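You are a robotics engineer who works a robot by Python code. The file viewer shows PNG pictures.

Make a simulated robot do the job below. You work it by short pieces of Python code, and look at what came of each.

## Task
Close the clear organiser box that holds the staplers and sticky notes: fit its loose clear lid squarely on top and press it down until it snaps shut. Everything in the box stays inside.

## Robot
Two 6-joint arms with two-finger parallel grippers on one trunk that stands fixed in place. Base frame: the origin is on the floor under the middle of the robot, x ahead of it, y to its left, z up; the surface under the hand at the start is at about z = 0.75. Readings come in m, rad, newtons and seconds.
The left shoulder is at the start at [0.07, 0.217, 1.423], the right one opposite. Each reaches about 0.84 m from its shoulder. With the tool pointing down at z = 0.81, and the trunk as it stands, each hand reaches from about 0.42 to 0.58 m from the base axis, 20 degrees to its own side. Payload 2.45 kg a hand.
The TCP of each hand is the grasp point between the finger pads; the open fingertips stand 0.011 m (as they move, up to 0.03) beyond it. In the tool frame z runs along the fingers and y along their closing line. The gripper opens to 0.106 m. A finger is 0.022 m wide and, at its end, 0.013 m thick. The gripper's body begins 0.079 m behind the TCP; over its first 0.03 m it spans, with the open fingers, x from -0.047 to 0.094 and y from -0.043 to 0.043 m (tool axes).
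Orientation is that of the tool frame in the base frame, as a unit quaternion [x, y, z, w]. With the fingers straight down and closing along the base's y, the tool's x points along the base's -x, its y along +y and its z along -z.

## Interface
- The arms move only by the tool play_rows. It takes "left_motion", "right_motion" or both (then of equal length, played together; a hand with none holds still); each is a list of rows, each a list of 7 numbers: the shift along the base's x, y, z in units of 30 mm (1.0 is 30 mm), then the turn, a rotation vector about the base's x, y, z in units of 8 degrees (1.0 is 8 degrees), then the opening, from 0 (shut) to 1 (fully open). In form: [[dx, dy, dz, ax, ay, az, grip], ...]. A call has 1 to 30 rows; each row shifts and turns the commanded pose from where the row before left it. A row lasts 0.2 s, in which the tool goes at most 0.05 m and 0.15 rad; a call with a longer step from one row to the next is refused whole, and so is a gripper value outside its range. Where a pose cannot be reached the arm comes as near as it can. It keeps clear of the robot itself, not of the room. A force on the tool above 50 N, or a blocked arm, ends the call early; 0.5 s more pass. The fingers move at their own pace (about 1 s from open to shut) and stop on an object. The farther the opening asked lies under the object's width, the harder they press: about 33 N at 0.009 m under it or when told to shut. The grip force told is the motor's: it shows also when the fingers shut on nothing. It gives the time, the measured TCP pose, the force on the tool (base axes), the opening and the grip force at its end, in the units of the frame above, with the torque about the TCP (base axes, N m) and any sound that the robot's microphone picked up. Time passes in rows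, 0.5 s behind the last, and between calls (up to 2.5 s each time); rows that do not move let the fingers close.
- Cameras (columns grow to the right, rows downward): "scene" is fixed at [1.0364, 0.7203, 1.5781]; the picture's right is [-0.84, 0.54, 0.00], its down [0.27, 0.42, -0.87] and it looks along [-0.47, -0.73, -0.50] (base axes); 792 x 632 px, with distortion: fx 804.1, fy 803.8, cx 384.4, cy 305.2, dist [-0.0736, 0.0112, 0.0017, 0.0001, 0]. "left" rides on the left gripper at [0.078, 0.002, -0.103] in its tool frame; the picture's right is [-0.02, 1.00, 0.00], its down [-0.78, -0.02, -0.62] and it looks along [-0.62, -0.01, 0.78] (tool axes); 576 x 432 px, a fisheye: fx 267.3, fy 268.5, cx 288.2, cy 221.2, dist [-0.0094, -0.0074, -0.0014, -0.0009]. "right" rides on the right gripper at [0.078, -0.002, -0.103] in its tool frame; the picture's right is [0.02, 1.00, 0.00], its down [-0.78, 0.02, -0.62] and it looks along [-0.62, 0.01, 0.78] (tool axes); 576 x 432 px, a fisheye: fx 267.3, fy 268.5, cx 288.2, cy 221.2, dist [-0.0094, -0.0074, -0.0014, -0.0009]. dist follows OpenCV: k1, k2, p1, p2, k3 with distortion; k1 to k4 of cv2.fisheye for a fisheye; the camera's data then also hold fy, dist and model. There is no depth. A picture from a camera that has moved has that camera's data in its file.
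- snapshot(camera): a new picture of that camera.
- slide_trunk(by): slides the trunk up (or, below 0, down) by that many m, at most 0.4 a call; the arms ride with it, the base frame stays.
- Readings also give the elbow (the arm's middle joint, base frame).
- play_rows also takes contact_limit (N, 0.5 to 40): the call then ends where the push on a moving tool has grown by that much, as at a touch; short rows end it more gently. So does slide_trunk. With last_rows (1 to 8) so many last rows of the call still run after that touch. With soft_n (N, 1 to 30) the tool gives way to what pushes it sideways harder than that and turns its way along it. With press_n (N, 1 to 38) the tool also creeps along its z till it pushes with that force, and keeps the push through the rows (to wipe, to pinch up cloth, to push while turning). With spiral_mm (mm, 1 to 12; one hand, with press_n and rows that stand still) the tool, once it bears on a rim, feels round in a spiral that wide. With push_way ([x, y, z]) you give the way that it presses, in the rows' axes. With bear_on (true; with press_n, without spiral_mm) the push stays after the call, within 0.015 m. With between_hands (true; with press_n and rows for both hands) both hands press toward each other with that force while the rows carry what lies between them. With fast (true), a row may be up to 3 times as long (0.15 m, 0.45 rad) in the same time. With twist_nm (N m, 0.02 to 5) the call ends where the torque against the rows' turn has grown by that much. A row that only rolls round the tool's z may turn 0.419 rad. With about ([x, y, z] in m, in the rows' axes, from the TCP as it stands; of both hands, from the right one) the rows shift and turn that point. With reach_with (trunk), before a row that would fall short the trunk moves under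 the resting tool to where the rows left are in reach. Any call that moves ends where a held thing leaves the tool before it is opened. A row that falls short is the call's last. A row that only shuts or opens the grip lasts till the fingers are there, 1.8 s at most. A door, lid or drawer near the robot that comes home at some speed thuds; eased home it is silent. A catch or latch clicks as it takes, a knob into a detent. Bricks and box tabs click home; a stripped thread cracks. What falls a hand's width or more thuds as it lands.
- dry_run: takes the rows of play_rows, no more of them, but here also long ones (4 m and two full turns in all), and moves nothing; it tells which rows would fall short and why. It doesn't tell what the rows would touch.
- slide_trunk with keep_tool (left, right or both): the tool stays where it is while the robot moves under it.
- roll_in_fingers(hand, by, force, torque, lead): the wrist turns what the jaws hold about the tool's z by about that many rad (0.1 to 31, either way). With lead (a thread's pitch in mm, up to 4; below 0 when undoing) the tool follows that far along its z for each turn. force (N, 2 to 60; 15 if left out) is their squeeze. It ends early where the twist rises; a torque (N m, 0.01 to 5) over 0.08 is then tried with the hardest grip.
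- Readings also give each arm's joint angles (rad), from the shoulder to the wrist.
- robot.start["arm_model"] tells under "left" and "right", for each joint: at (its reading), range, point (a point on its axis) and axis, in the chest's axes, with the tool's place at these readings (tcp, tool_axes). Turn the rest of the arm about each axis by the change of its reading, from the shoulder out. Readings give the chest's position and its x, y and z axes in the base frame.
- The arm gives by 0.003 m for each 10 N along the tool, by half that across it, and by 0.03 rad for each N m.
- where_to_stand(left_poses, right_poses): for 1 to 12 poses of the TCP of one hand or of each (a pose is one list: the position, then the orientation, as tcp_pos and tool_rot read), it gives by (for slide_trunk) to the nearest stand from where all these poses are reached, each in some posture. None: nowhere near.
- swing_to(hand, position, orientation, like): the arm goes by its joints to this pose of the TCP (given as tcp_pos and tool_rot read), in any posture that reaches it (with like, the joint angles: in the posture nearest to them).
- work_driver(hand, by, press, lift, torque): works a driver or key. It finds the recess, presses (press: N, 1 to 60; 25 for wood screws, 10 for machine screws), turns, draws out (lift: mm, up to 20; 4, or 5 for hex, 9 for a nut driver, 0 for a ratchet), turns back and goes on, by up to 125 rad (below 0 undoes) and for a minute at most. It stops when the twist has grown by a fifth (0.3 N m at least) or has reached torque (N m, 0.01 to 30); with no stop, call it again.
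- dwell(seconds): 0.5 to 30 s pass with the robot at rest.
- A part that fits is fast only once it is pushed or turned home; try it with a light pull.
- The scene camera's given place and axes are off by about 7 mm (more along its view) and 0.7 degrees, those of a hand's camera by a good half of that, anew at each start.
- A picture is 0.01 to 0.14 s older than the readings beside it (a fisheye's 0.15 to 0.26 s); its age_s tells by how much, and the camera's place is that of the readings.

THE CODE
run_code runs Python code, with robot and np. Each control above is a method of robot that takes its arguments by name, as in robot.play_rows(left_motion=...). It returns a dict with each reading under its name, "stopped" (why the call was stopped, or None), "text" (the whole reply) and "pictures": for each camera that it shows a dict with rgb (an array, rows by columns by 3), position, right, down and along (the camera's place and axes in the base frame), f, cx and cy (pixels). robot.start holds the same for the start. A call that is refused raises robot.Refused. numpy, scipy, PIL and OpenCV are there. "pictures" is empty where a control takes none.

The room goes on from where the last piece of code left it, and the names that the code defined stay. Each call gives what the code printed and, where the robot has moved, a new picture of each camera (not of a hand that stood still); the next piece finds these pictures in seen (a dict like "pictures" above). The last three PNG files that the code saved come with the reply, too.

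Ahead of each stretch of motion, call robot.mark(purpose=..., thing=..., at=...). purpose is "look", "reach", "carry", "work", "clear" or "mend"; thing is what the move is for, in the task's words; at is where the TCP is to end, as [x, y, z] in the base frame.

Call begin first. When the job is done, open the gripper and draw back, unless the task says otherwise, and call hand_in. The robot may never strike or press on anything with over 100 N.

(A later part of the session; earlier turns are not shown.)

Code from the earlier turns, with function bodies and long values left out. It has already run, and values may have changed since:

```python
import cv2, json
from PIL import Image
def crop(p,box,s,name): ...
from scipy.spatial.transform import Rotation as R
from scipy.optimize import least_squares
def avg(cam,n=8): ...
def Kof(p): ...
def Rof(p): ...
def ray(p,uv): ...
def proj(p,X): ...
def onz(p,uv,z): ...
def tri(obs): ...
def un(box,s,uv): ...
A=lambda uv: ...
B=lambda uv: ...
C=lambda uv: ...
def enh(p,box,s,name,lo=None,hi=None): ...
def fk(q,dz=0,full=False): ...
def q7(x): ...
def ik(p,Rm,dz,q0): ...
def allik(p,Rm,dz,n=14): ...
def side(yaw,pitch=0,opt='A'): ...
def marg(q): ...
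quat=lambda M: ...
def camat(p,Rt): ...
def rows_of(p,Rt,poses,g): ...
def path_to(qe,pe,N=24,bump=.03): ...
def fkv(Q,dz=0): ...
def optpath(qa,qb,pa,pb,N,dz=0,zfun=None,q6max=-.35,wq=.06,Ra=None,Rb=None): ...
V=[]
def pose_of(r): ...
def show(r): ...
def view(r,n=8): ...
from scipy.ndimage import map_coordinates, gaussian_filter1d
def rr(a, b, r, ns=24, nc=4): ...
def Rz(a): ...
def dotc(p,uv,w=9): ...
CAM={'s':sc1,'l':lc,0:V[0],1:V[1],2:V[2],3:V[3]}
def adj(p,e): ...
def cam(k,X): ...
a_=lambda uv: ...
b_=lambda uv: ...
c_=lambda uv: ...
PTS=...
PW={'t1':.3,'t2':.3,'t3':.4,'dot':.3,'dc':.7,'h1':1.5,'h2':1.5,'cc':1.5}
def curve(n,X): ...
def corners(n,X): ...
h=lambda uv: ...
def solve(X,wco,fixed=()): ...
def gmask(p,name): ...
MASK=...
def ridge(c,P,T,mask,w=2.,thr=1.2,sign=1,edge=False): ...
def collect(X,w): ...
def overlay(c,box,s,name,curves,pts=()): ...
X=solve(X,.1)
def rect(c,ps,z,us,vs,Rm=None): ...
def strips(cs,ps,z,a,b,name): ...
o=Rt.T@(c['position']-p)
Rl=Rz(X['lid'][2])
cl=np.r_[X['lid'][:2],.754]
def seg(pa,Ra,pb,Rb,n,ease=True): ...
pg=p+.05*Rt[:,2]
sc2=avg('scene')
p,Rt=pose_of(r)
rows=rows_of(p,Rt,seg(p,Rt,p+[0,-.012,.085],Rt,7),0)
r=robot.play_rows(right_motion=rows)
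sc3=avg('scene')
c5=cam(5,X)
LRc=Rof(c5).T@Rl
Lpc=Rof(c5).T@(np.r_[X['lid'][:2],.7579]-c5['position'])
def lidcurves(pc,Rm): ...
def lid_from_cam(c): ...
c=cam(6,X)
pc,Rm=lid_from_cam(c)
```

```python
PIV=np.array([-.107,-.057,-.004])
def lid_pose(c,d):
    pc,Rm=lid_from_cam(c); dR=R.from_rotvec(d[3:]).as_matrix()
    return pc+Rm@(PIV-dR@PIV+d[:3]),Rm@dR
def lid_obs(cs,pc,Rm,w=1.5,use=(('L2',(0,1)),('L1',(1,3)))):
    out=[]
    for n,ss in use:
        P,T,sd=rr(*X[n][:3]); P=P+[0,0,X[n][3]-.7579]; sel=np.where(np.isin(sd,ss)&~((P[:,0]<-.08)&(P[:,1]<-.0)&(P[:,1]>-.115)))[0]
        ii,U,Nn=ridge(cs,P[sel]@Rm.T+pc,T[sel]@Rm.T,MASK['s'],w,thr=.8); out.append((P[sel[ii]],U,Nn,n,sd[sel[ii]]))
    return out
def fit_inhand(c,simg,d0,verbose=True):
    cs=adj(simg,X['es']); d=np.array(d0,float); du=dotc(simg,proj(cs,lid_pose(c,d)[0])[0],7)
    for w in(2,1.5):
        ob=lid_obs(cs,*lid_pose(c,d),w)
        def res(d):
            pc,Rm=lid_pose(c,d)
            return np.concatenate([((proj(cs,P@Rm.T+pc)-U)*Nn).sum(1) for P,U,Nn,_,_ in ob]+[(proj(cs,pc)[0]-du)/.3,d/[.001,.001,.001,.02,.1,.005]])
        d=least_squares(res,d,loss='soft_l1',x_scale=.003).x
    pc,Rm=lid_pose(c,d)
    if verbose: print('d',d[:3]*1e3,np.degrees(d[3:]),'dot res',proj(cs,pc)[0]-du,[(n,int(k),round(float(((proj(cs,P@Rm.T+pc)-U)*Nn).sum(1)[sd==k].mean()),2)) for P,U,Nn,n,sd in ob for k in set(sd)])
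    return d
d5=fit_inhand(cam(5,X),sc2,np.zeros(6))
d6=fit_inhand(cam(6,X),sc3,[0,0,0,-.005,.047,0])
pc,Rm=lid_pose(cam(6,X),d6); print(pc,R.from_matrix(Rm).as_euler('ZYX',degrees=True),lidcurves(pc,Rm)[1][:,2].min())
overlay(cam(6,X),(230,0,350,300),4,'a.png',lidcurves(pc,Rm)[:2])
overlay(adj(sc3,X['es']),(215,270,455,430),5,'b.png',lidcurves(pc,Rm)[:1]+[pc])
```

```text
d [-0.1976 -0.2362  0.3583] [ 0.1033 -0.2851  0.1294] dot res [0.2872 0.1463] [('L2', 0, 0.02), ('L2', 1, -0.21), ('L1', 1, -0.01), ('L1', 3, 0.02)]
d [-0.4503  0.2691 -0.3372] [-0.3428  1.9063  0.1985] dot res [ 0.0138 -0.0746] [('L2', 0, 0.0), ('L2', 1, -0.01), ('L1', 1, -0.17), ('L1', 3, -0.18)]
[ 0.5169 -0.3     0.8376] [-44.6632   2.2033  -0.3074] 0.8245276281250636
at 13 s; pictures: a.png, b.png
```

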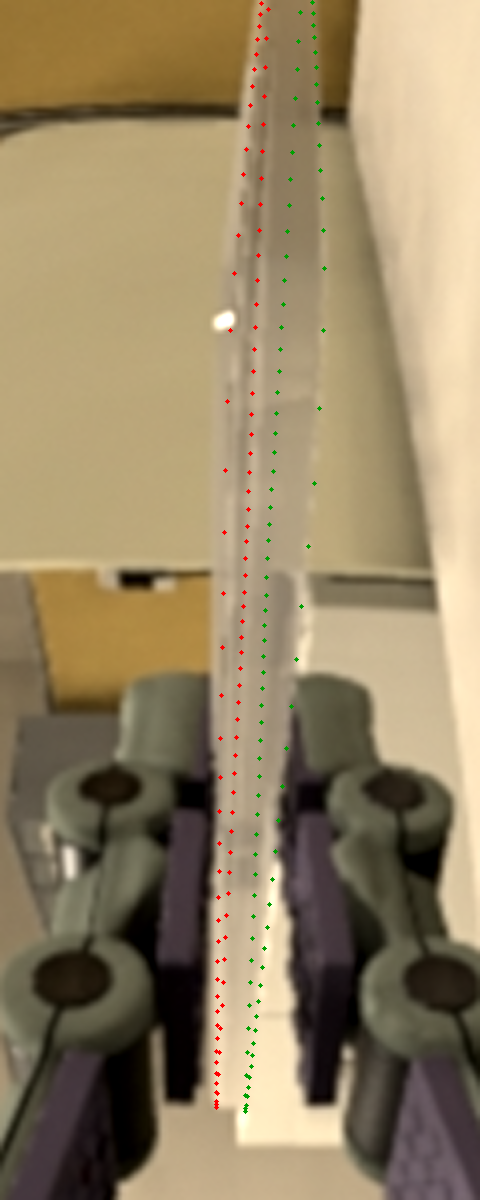

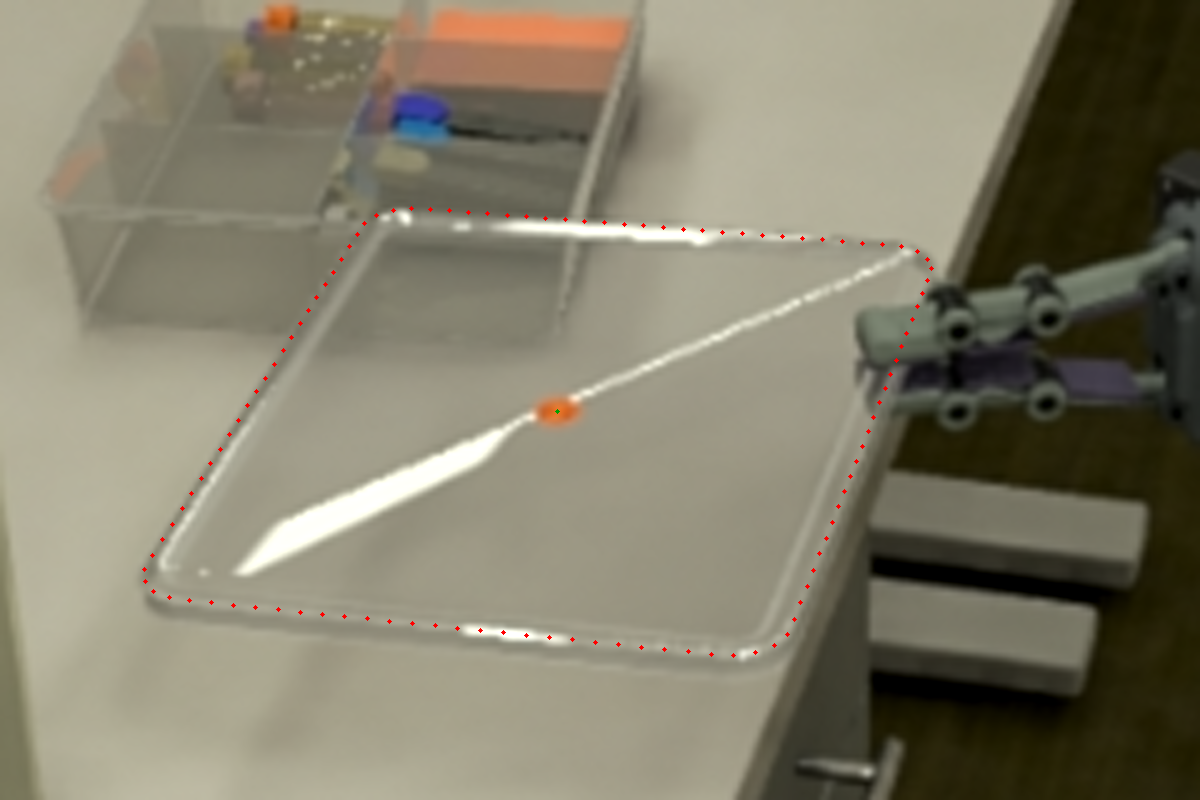

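```python
p,Rt=pose_of(r)
Lp_t=Rt.T@(pc-p); LR_t=Rt.T@Rm
bc=np.array([.4410,-.6065,.8095]); byaw=-.6605; Rb=Rz(byaw)
def tool_for(pc,Rm): 
    Rn=Rm@LR_t.T; return pc-Rn@Lp_t,Rn
Rh=R.from_euler('ZYX',[byaw,np.radians(7),0]).as_matrix(); ph=bc+Rb@[.004,0,.0368]
pt,Rn=tool_for(ph,Rh); n=13
ps=[(a+[0,0,.014*np.sin(np.pi*(i+1)/n)**.7 if i<n-1 else 0],b) for i,(a,b) in enumerate(seg(p,Rt,pt,Rn,n))]
rows=rows_of(p,Rt,ps,0); txt=robot.dry_run(right_motion=rows)['text']; print(pt,txt)
if txt.startswith('every'):
    robot.mark(purpose='carry',thing='clear lid',at=[float(v) for v in pt-[0,0,.023]])
    r=robot.play_rows(right_motion=rows); show(r); view(r,12)
    CAM[7]=V[7]; X['e7']=np.zeros(6); sc4=avg('scene',12)
    d7=fit_inhand(cam(7,X),sc4,d6); pc,Rm=lid_pose(cam(7,X),d7); print((pc-bc)@Rb,R.from_matrix(Rm).as_euler('ZYX',degrees=True))
    rim=rr(.1058,.1245,.016,60,8)[0]@Rb.T+bc
    overlay(cam(7,X),(260,0,500,300),4,'a.png',lidcurves(pc,Rm)[:2]+[rim])
    overlay(adj(sc4,X['es']),(205,220,375,350),7,'b.png',lidcurves(pc,Rm)[:1]+[pc,rim[::3]])
    enh(V[7],(260,0,500,300),4,'c.png')
```

```text
[ 0.3094 -0.5851  0.8588] every row is in reach
{'stopped': None, 'clock': 16.7, 'right_tcp_pos': [0.3105, -0.5859, 0.8575], 'right_tool_rot': [-0.444, 0.583, -0.525, 0.432], 'right_wrist_force': [-0.8, -0.3, -1.1], 'right_torque': [0.04, 0.1, 0.02], 'right_grip_width': 0.0088, 'right_grasp_force': 33.3, 'right_joint angles': [-0.859, 0.901, 0.0, 1.321, -2.114, -0.916, 1.696], 'right_elbow': [-0.0487, -0.447, 1.1505], "right joints allow a turn about the tool's z of": [1.222, -4.712], 'chest position': [0.0018, -0.0018, 1.2927]}
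d [-0.3686  0.2297 -0.7951] [-0.4877  2.2116  0.1204] dot res [ 0.1933 -0.069 ] [('L2', 0, 0.03), ('L2', 1, -0.56), ('L1', 1, 0.18), ('L1', 3, 0.06)]
[ 0.0054 -0.0003  0.0363] [-38.2325   7.0943  -0.115 ]
at 17 s; pictures: scene, right, a.png, b.png, c.png
```

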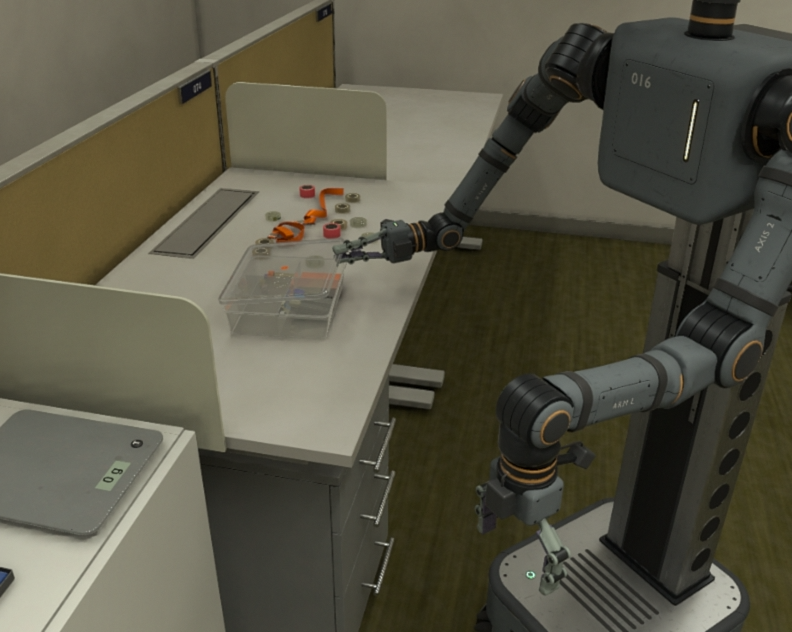

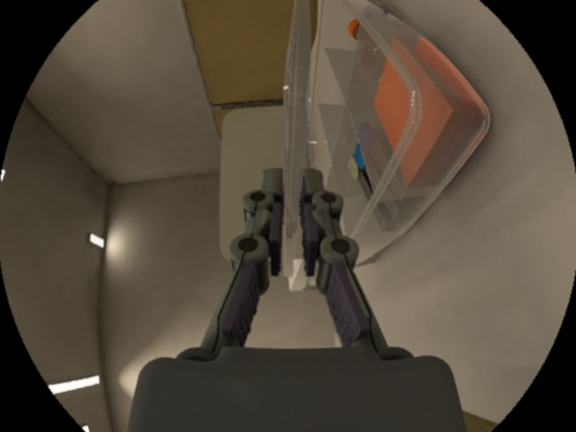

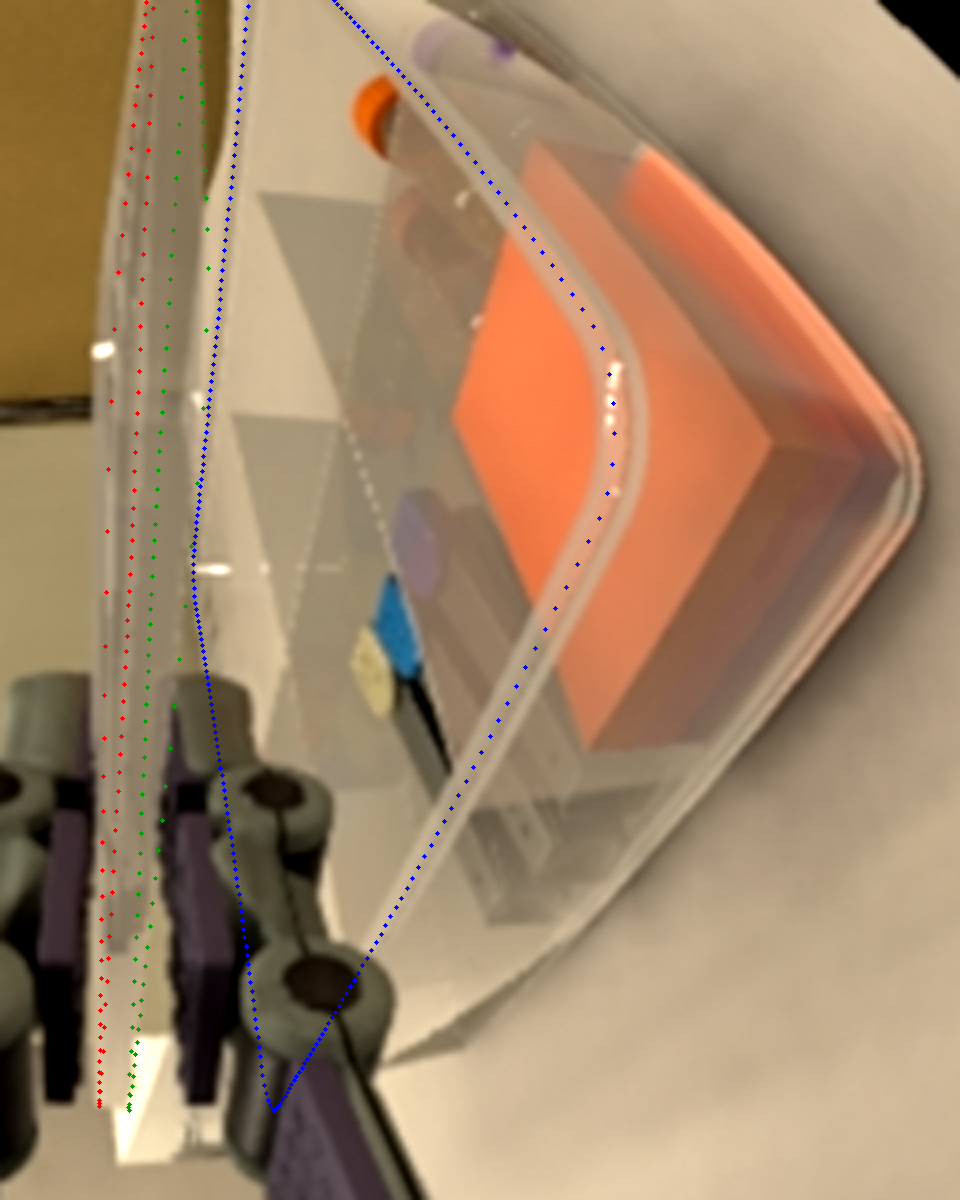

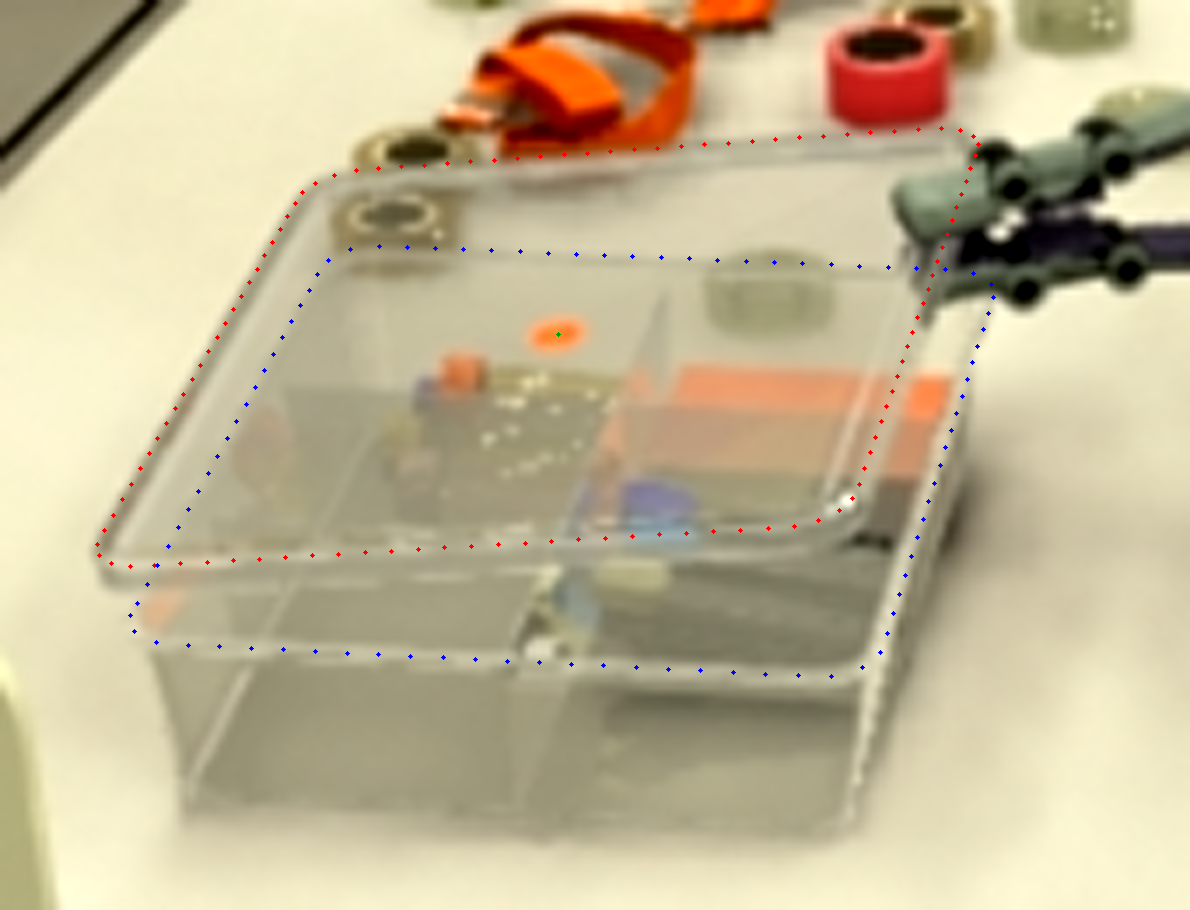

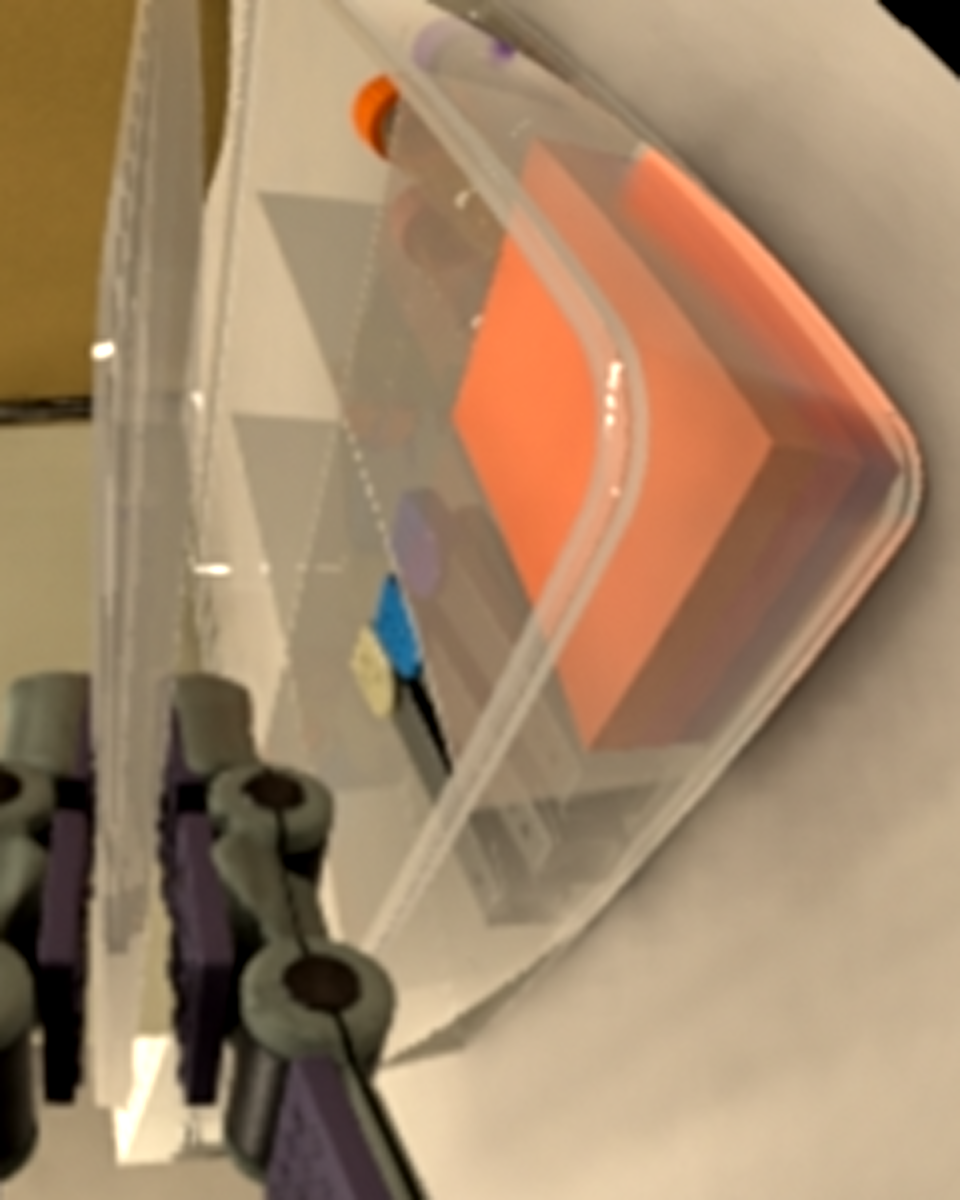

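```python
u7=lambda uv:un((260,0),4,uv); u1=lambda uv:un((105,5),5,uv); us=lambda uv:un((215,245),8,uv)
PTS.update({'p1':{7:u7((533,140)),1:u1((260,306)),0:B((272,436))},'p2':{7:u7((453,418)),1:u1((410,460)),0:B((474,562))},
  'd1':{7:u7((258,192)),'s':us((243,243))},'d2':{7:u7((232,414)),'s':us((163,395)),2:un((215,0),8,(240,325))}})
PW.update(p1=.5,p2=.5,d1=.7,d2=.7)
for n in('p1','p2','d1','d2'): X[n]=tri([(cam(k,X),uv) for k,uv in PTS[n].items()])[0]
Xold={k:v.copy() for k,v in X.items()}
# rim as a bead of about 3 mm: centre line Bc; use the middle of the whole band in each view
X['box']=np.r_[bc[:2],byaw]; X['B']=np.array([.1043,.123,.0145,.808])
def prof(c,P,T,W=9):
    g=c['rgbf'][...,2]; uv=proj(c,P); t=proj(c,P+T*.001)-uv; t/=np.linalg.norm(t,axis=1,keepdims=True); n=np.c_[-t[:,1],t[:,0]]
    s=np.arange(-W,W+.01,.25)
    return s,np.mean([map_coordinates(g,[uv[i,1]+s*n[i,1],uv[i,0]+s*n[i,0]],order=3,mode='nearest') for i in range(len(P))],0),uv.mean(0),n.mean(0)
P,T,sd=rr(*X['B'][:3],100,8); Pw=P@Rb.T+[bc[0],bc[1],.808]; Tw=T@Rb.T
img=np.full((1000,1400,3),255,np.uint8); j=0
names=['left','near','right','far']
for k,sdv,a,b in[(7,2,0,10),(7,2,15,25),(7,2,35,50),(7,1,90,100),(7,1,70,80),(7,1,50,60),(7,3,25,40),(7,3,45,60),
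                 (0,0,10,40),(0,0,60,90),(0,2,10,40),(0,2,60,90),(0,1,5,25),(0,1,70,90),(0,3,3,20),(0,3,70,95),
                 (1,0,10,40),(1,0,60,85),(1,2,10,40),(1,2,60,90),(1,1,10,28),(1,1,70,90),(1,3,5,35),(1,3,80,98),
                 ('s',0,20,40),('s',0,65,90),('s',2,35,45),('s',2,55,80),('s',3,5,30),('s',3,60,75),(2,1,8,28),(2,3,30,60)]:
    ii=np.where(sd==sdv)[0][a:b]; c=cam(k,X); s,pr,uv,nn=prof(c,Pw[ii],Tw[ii])
    m=ii[len(ii)//2]; out=np.cross(Tw[m],[0,0,1]); ext=[((proj(c,Pw[m]+out*.0015*p_+[0,0,.0015*q_])-proj(c,Pw[m]))[0]@nn) for p_,q_ in((1,1),(1,-1),(-1,1),(-1,-1))]
    x0,y0=(j%4)*350,(j//4)*125; j+=1
    xy=np.c_[x0+175+s*18,y0+118-(pr-pr.min())/(np.ptp(pr)+1e-6)*95].astype(np.int32); cv2.polylines(img,[xy],False,(0,0,0),1)
    for e,col in zip(ext,((255,0,0),(255,150,0),(0,0,255),(0,200,255))): cv2.line(img,(int(x0+175+e*18),y0+20),(int(x0+175+e*18),y0+120),col,1)
    cv2.putText(img,f'{k} {names[sdv]} {a}-{b}',(x0+5,y0+14),0,.5,(0,100,0),1)
Image.fromarray(img).save('a.png')
for n in('p1','p2','d1','d2'): print(n,(X[n]-bc)@Rb,{k:np.round(proj(cam(k,X),X[n])[0]-uv,1) for k,uv in PTS[n].items()})
```

```text
p1 [-0.0071 -0.1114 -0.0302] {7: array([0.3, 0.4]), 1: array([0. , 0.2]), 0: array([-0.3, -0.2])}
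p2 [-0.0088 -0.046  -0.0289] {7: array([-0.3,  0. ]), 1: array([0.7, 0.6]), 0: array([-0.8, -0.6])}
d1 [ 0.102  -0.042  -0.0074] {7: array([0.3, 0.1]), 's': array([-0.1, -0.1])}
d2 [ 0.1014  0.0415 -0.0073] {7: array([0.1, 0.2]), 's': array([-0.1, -0.1]), 2: array([ 0.1, -0.1])}
at 17 s; pictures: a.png
```

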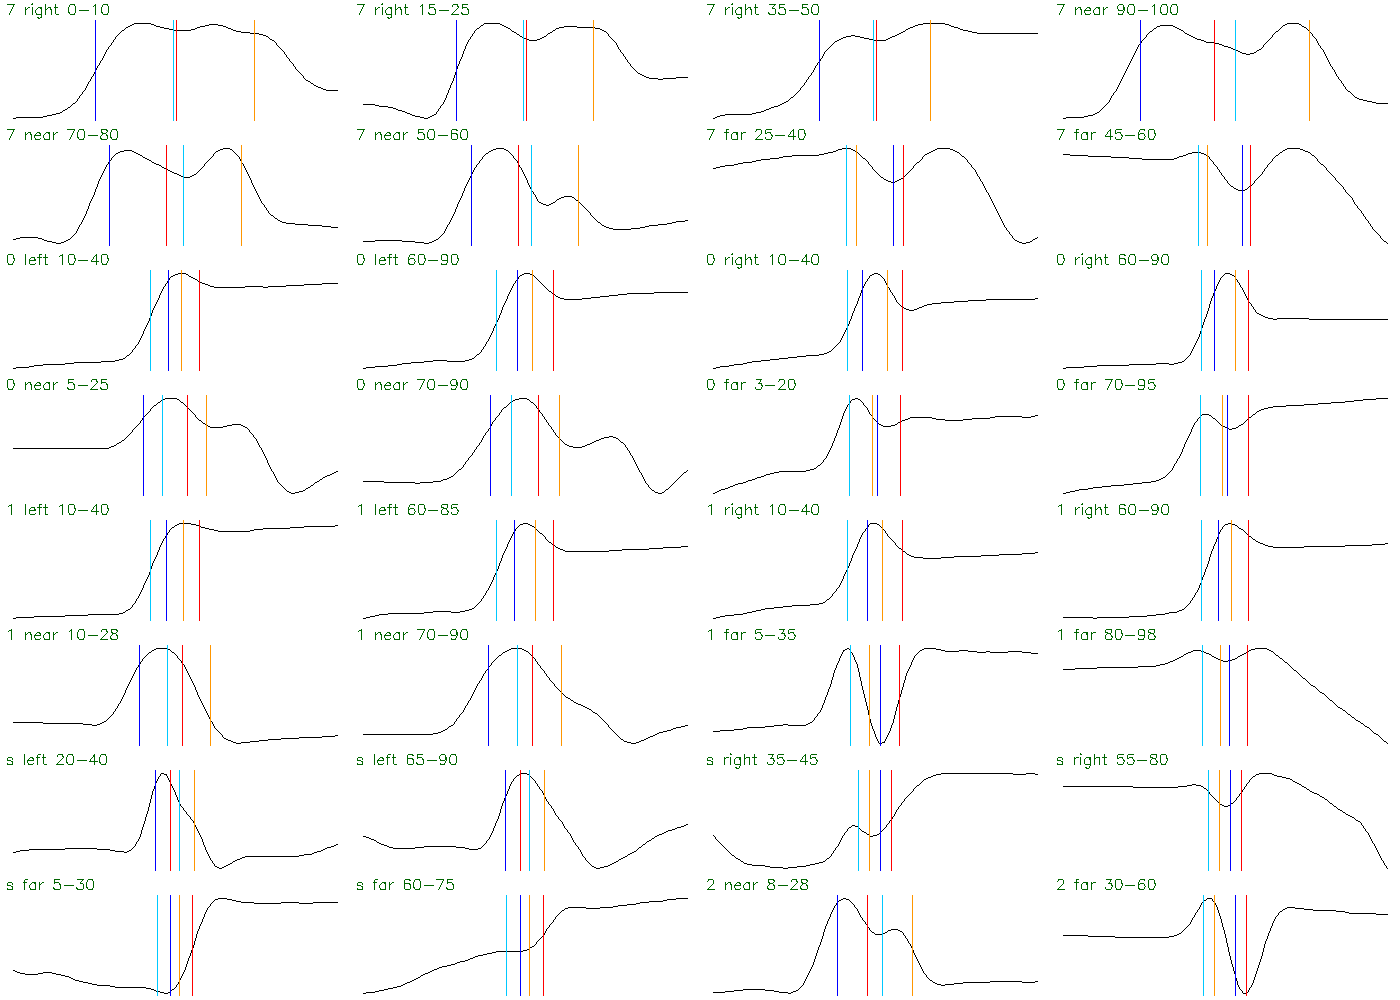

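```python
p,Rt=pose_of(r)
Lp_t=Rt.T@(pc-p); LR_t=Rt.T@Rm
Rh=R.from_euler('ZYX',[byaw,np.radians(7),0]).as_matrix(); ph=bc+Rb@[.003,0,.0138]
pt,Rn=tool_for(ph,Rh)
rows=rows_of(p,Rt,seg(p,Rt,pt,Rn,6),0); print(pt,(pt-p)@Rb)
robot.mark(purpose='carry',thing='clear lid',at=[float(v) for v in pt])
r=robot.play_rows(right_motion=rows,contact_limit=4); show(r); view(r,12)
CAM[8]=V[8]; X['e8']=np.zeros(6); sc5=avg('scene',12)
d8=fit_inhand(cam(8,X),sc5,d7); pc,Rm=lid_pose(cam(8,X),d8); print((pc-bc)@Rb,R.from_matrix(Rm).as_euler('ZYX',degrees=True))
overlay(cam(8,X),(260,0,500,300),4,'a.png',lidcurves(pc,Rm)[:2]+[rim])
overlay(adj(sc5,X['es']),(205,220,375,350),7,'b.png',lidcurves(pc,Rm)[:1]+[pc,rim[::3]])
Image.fromarray(np.hstack([enh(V[k],(275,0,335,200),6,None,60,170) for k in(7,8)])).save('c.png')
```

```text
[ 0.3086 -0.5851  0.8347] [-0.002  -0.0006 -0.0228]
{'stopped': None, 'clock': 18.5, 'right_tcp_pos': [0.3088, -0.5848, 0.8364], 'right_tool_rot': [-0.445, 0.582, -0.526, 0.433], 'right_wrist_force': [0.1, 0.5, -0.3], 'right_torque': [-0.04, -0.06, 0.07], 'right_grip_width': 0.0088, 'right_grasp_force': 32.9, 'right_joint angles': [-0.752, 0.808, 0.0, 1.21, -2.276, -0.909, 1.775], 'right_elbow': [-0.0482, -0.4318, 1.1222], "right joints allow a turn about the tool's z of": [1.222, -4.712], 'chest position': [0.0017, -0.0015, 1.2928]}
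d [ 0.4034  0.5893 -0.5478] [-0.4565  1.9377  0.1649] dot res [ 0.2706 -0.126 ] [('L2', 0, 0.0), ('L2', 1, -0.64), ('L1', 1, 0.28), ('L1', 3, -0.07)]
[0.0032 0.0004 0.0155] [-37.9985   6.7314   0.011 ]
at 19 s; pictures: scene, right, a.png, b.png, c.png
```

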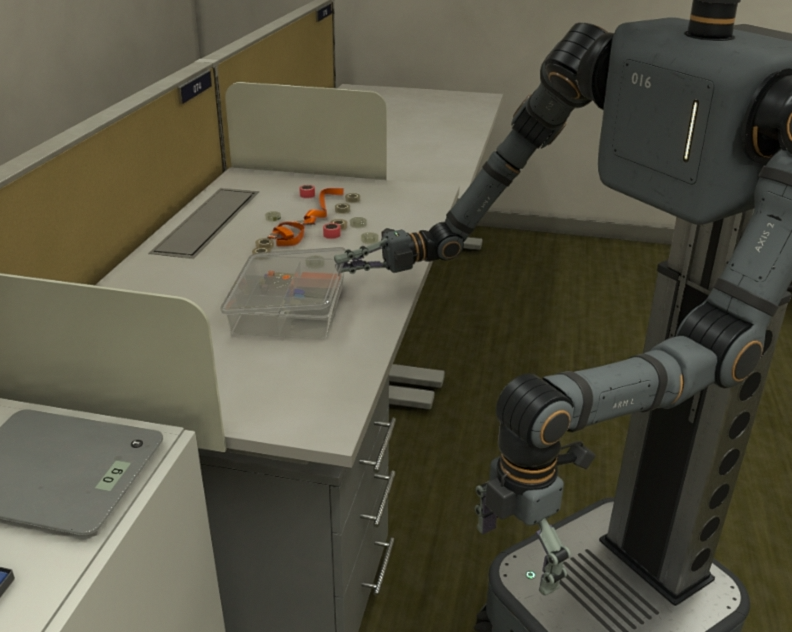

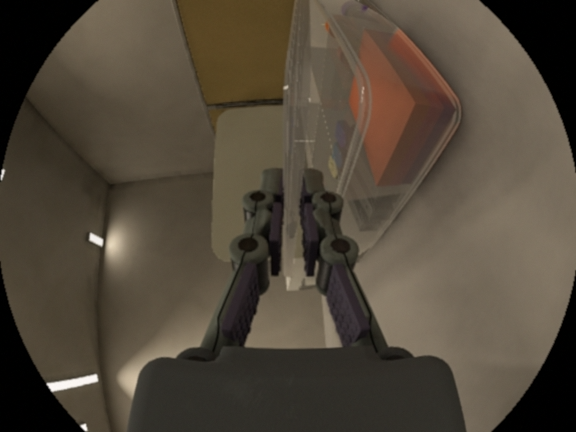

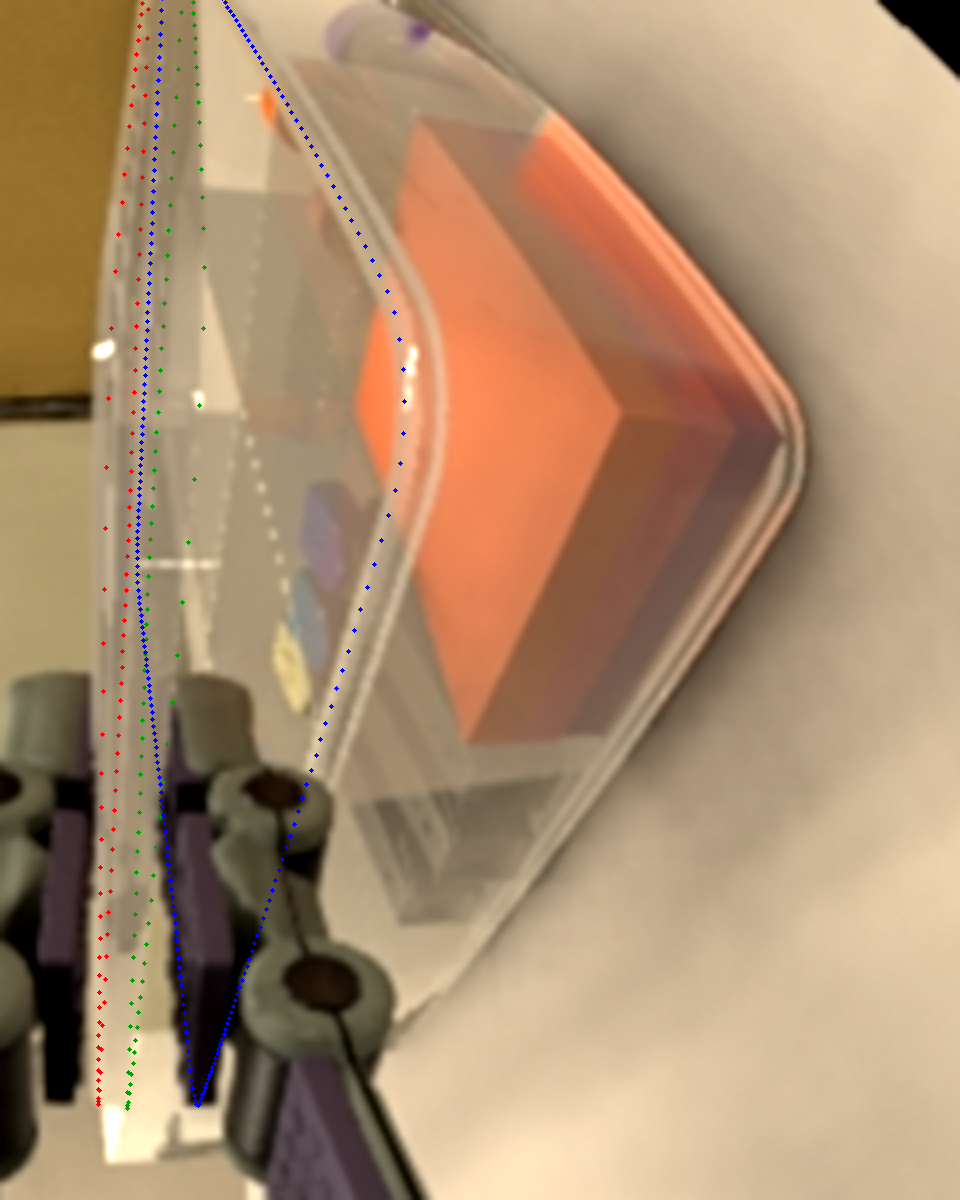

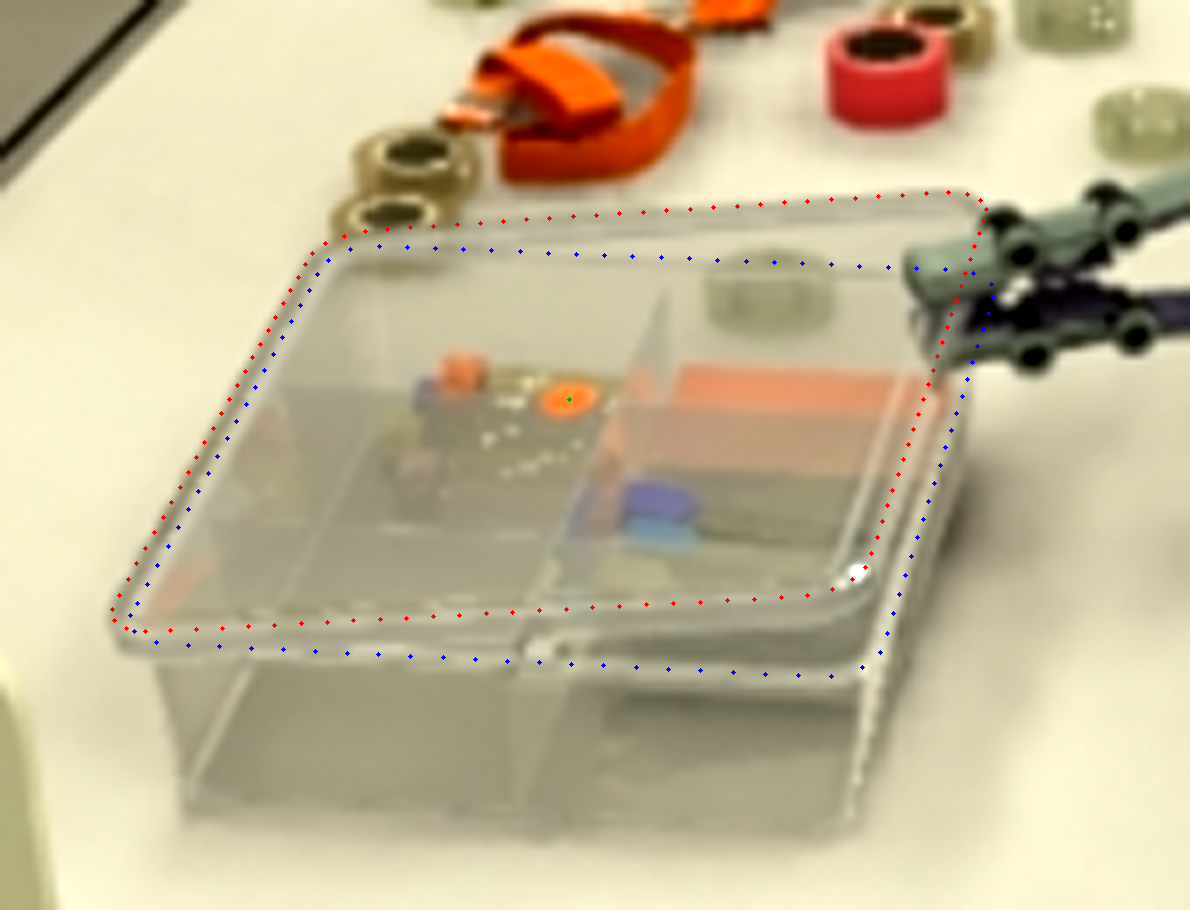

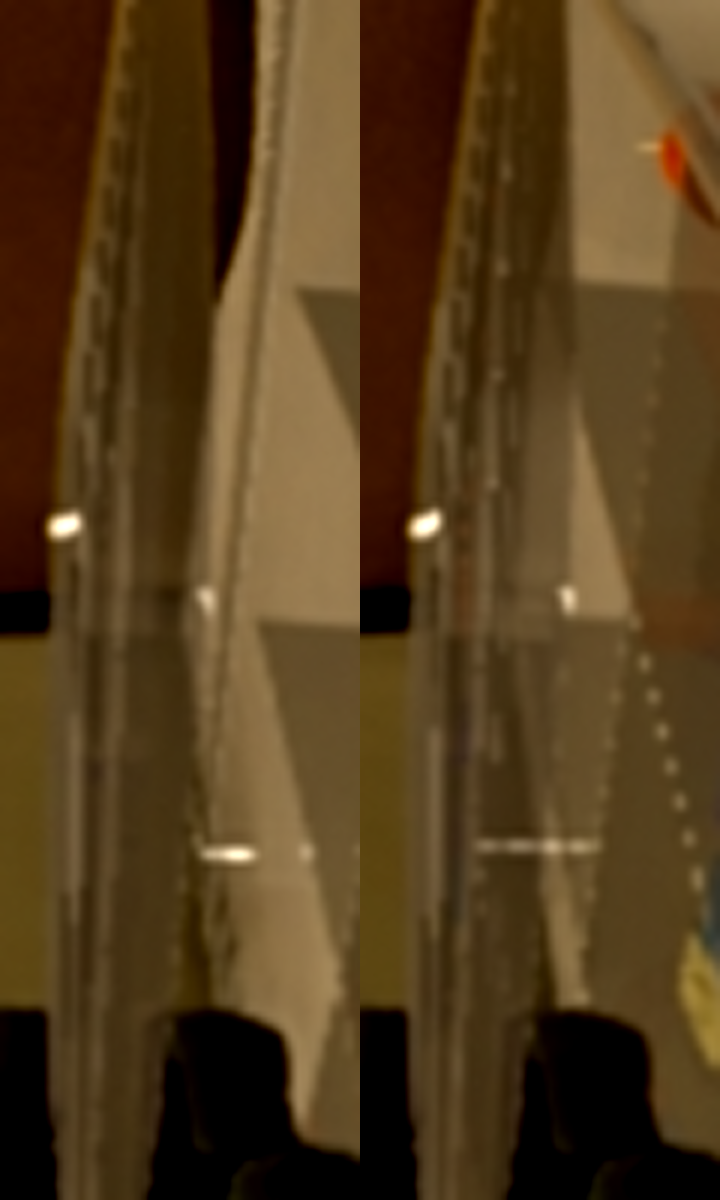

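```python
p,Rt=pose_of(r)
def mv(du,dv,dz,g): 
    d=Rb@[du,dv,dz]/.03; return [float(d[0]),float(d[1]),float(d[2]),0,0,0,g]
robot.mark(purpose='carry',thing='clear lid',at=[float(v) for v in p+Rb@[-.0024,0,-.002]])
r=robot.play_rows(right_motion=[mv(-.0012,0,-.001,0)]*2); show(r)
robot.mark(purpose='clear',thing='clear lid',at=[float(v) for v in p+Rb@[-.034,0,-.003]])
r=robot.play_rows(right_motion=[mv(0,0,0,.17),mv(-.002,0,0,.17),mv(-.004,0,0,.17),mv(-.006,0,-.0005,.17),mv(-.007,0,-.0005,.17),mv(-.007,0,0,.17),mv(-.006,0,0,.17)]); show(r); print([l for l in r['text'].split('\n') if not l.startswith(('left','right','chest','trunk'))])
view(r,12); CAM[9]=V[9]; X['e9']=np.zeros(6); sc6=avg('scene',12)
pc,Rm=bc+[0,0,.003],Rb
overlay(cam(9,X),(260,0,500,300),4,'a.png',lidcurves(pc,Rm)[:2]+[rim[::3]])
overlay(adj(sc6,X['es']),(205,220,375,350),7,'b.png',lidcurves(pc,Rm)[:1]+[pc])
enh(V[9],(290,0,410,150),8,'c.png')
```

```text
{'stopped': None, 'clock': 19.3, 'right_tcp_pos': [0.3077, -0.5844, 0.8341], 'right_tool_rot': [-0.444, 0.579, -0.528, 0.434], 'right_wrist_force': [1.1, -0.1, 0.2], 'right_torque': [-0.14, -0.21, 0.0], 'right_grip_width': 0.0088, 'right_grasp_force': 33.2, 'right_joint angles': [-0.742, 0.794, 0.0, 1.194, -2.295, -0.916, 1.78], 'right_elbow': [-0.0475, -0.4317, 1.1205], "right joints allow a turn about the tool's z of": [1.222, -4.712], 'chest position': [0.0017, -0.0014, 1.2928]}
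{'stopped': None, 'clock': 21.4, 'right_tcp_pos': [0.2811, -0.5636, 0.8327], 'right_tool_rot': [-0.446, 0.58, -0.524, 0.436], 'right_wrist_force': [0.0, 0.1, 0.3], 'right_torque': [-0.02, -0.01, 0.03], 'right_grip_width': 0.0177, 'right_grasp_force': 0.0, 'right_joint angles': [-0.836, 0.787, 0.0, 1.269, -2.257, -0.955, 1.73], 'right_elbow': [-0.0668, -0.4247, 1.1289], "right joints allow a turn about the tool's z of": [1.222, -4.712], 'chest position': [0.0014, -0.0013, 1.2927]}
['clock: 21.4']
at 21 s; pictures: scene, right, a.png, b.png, c.png
```

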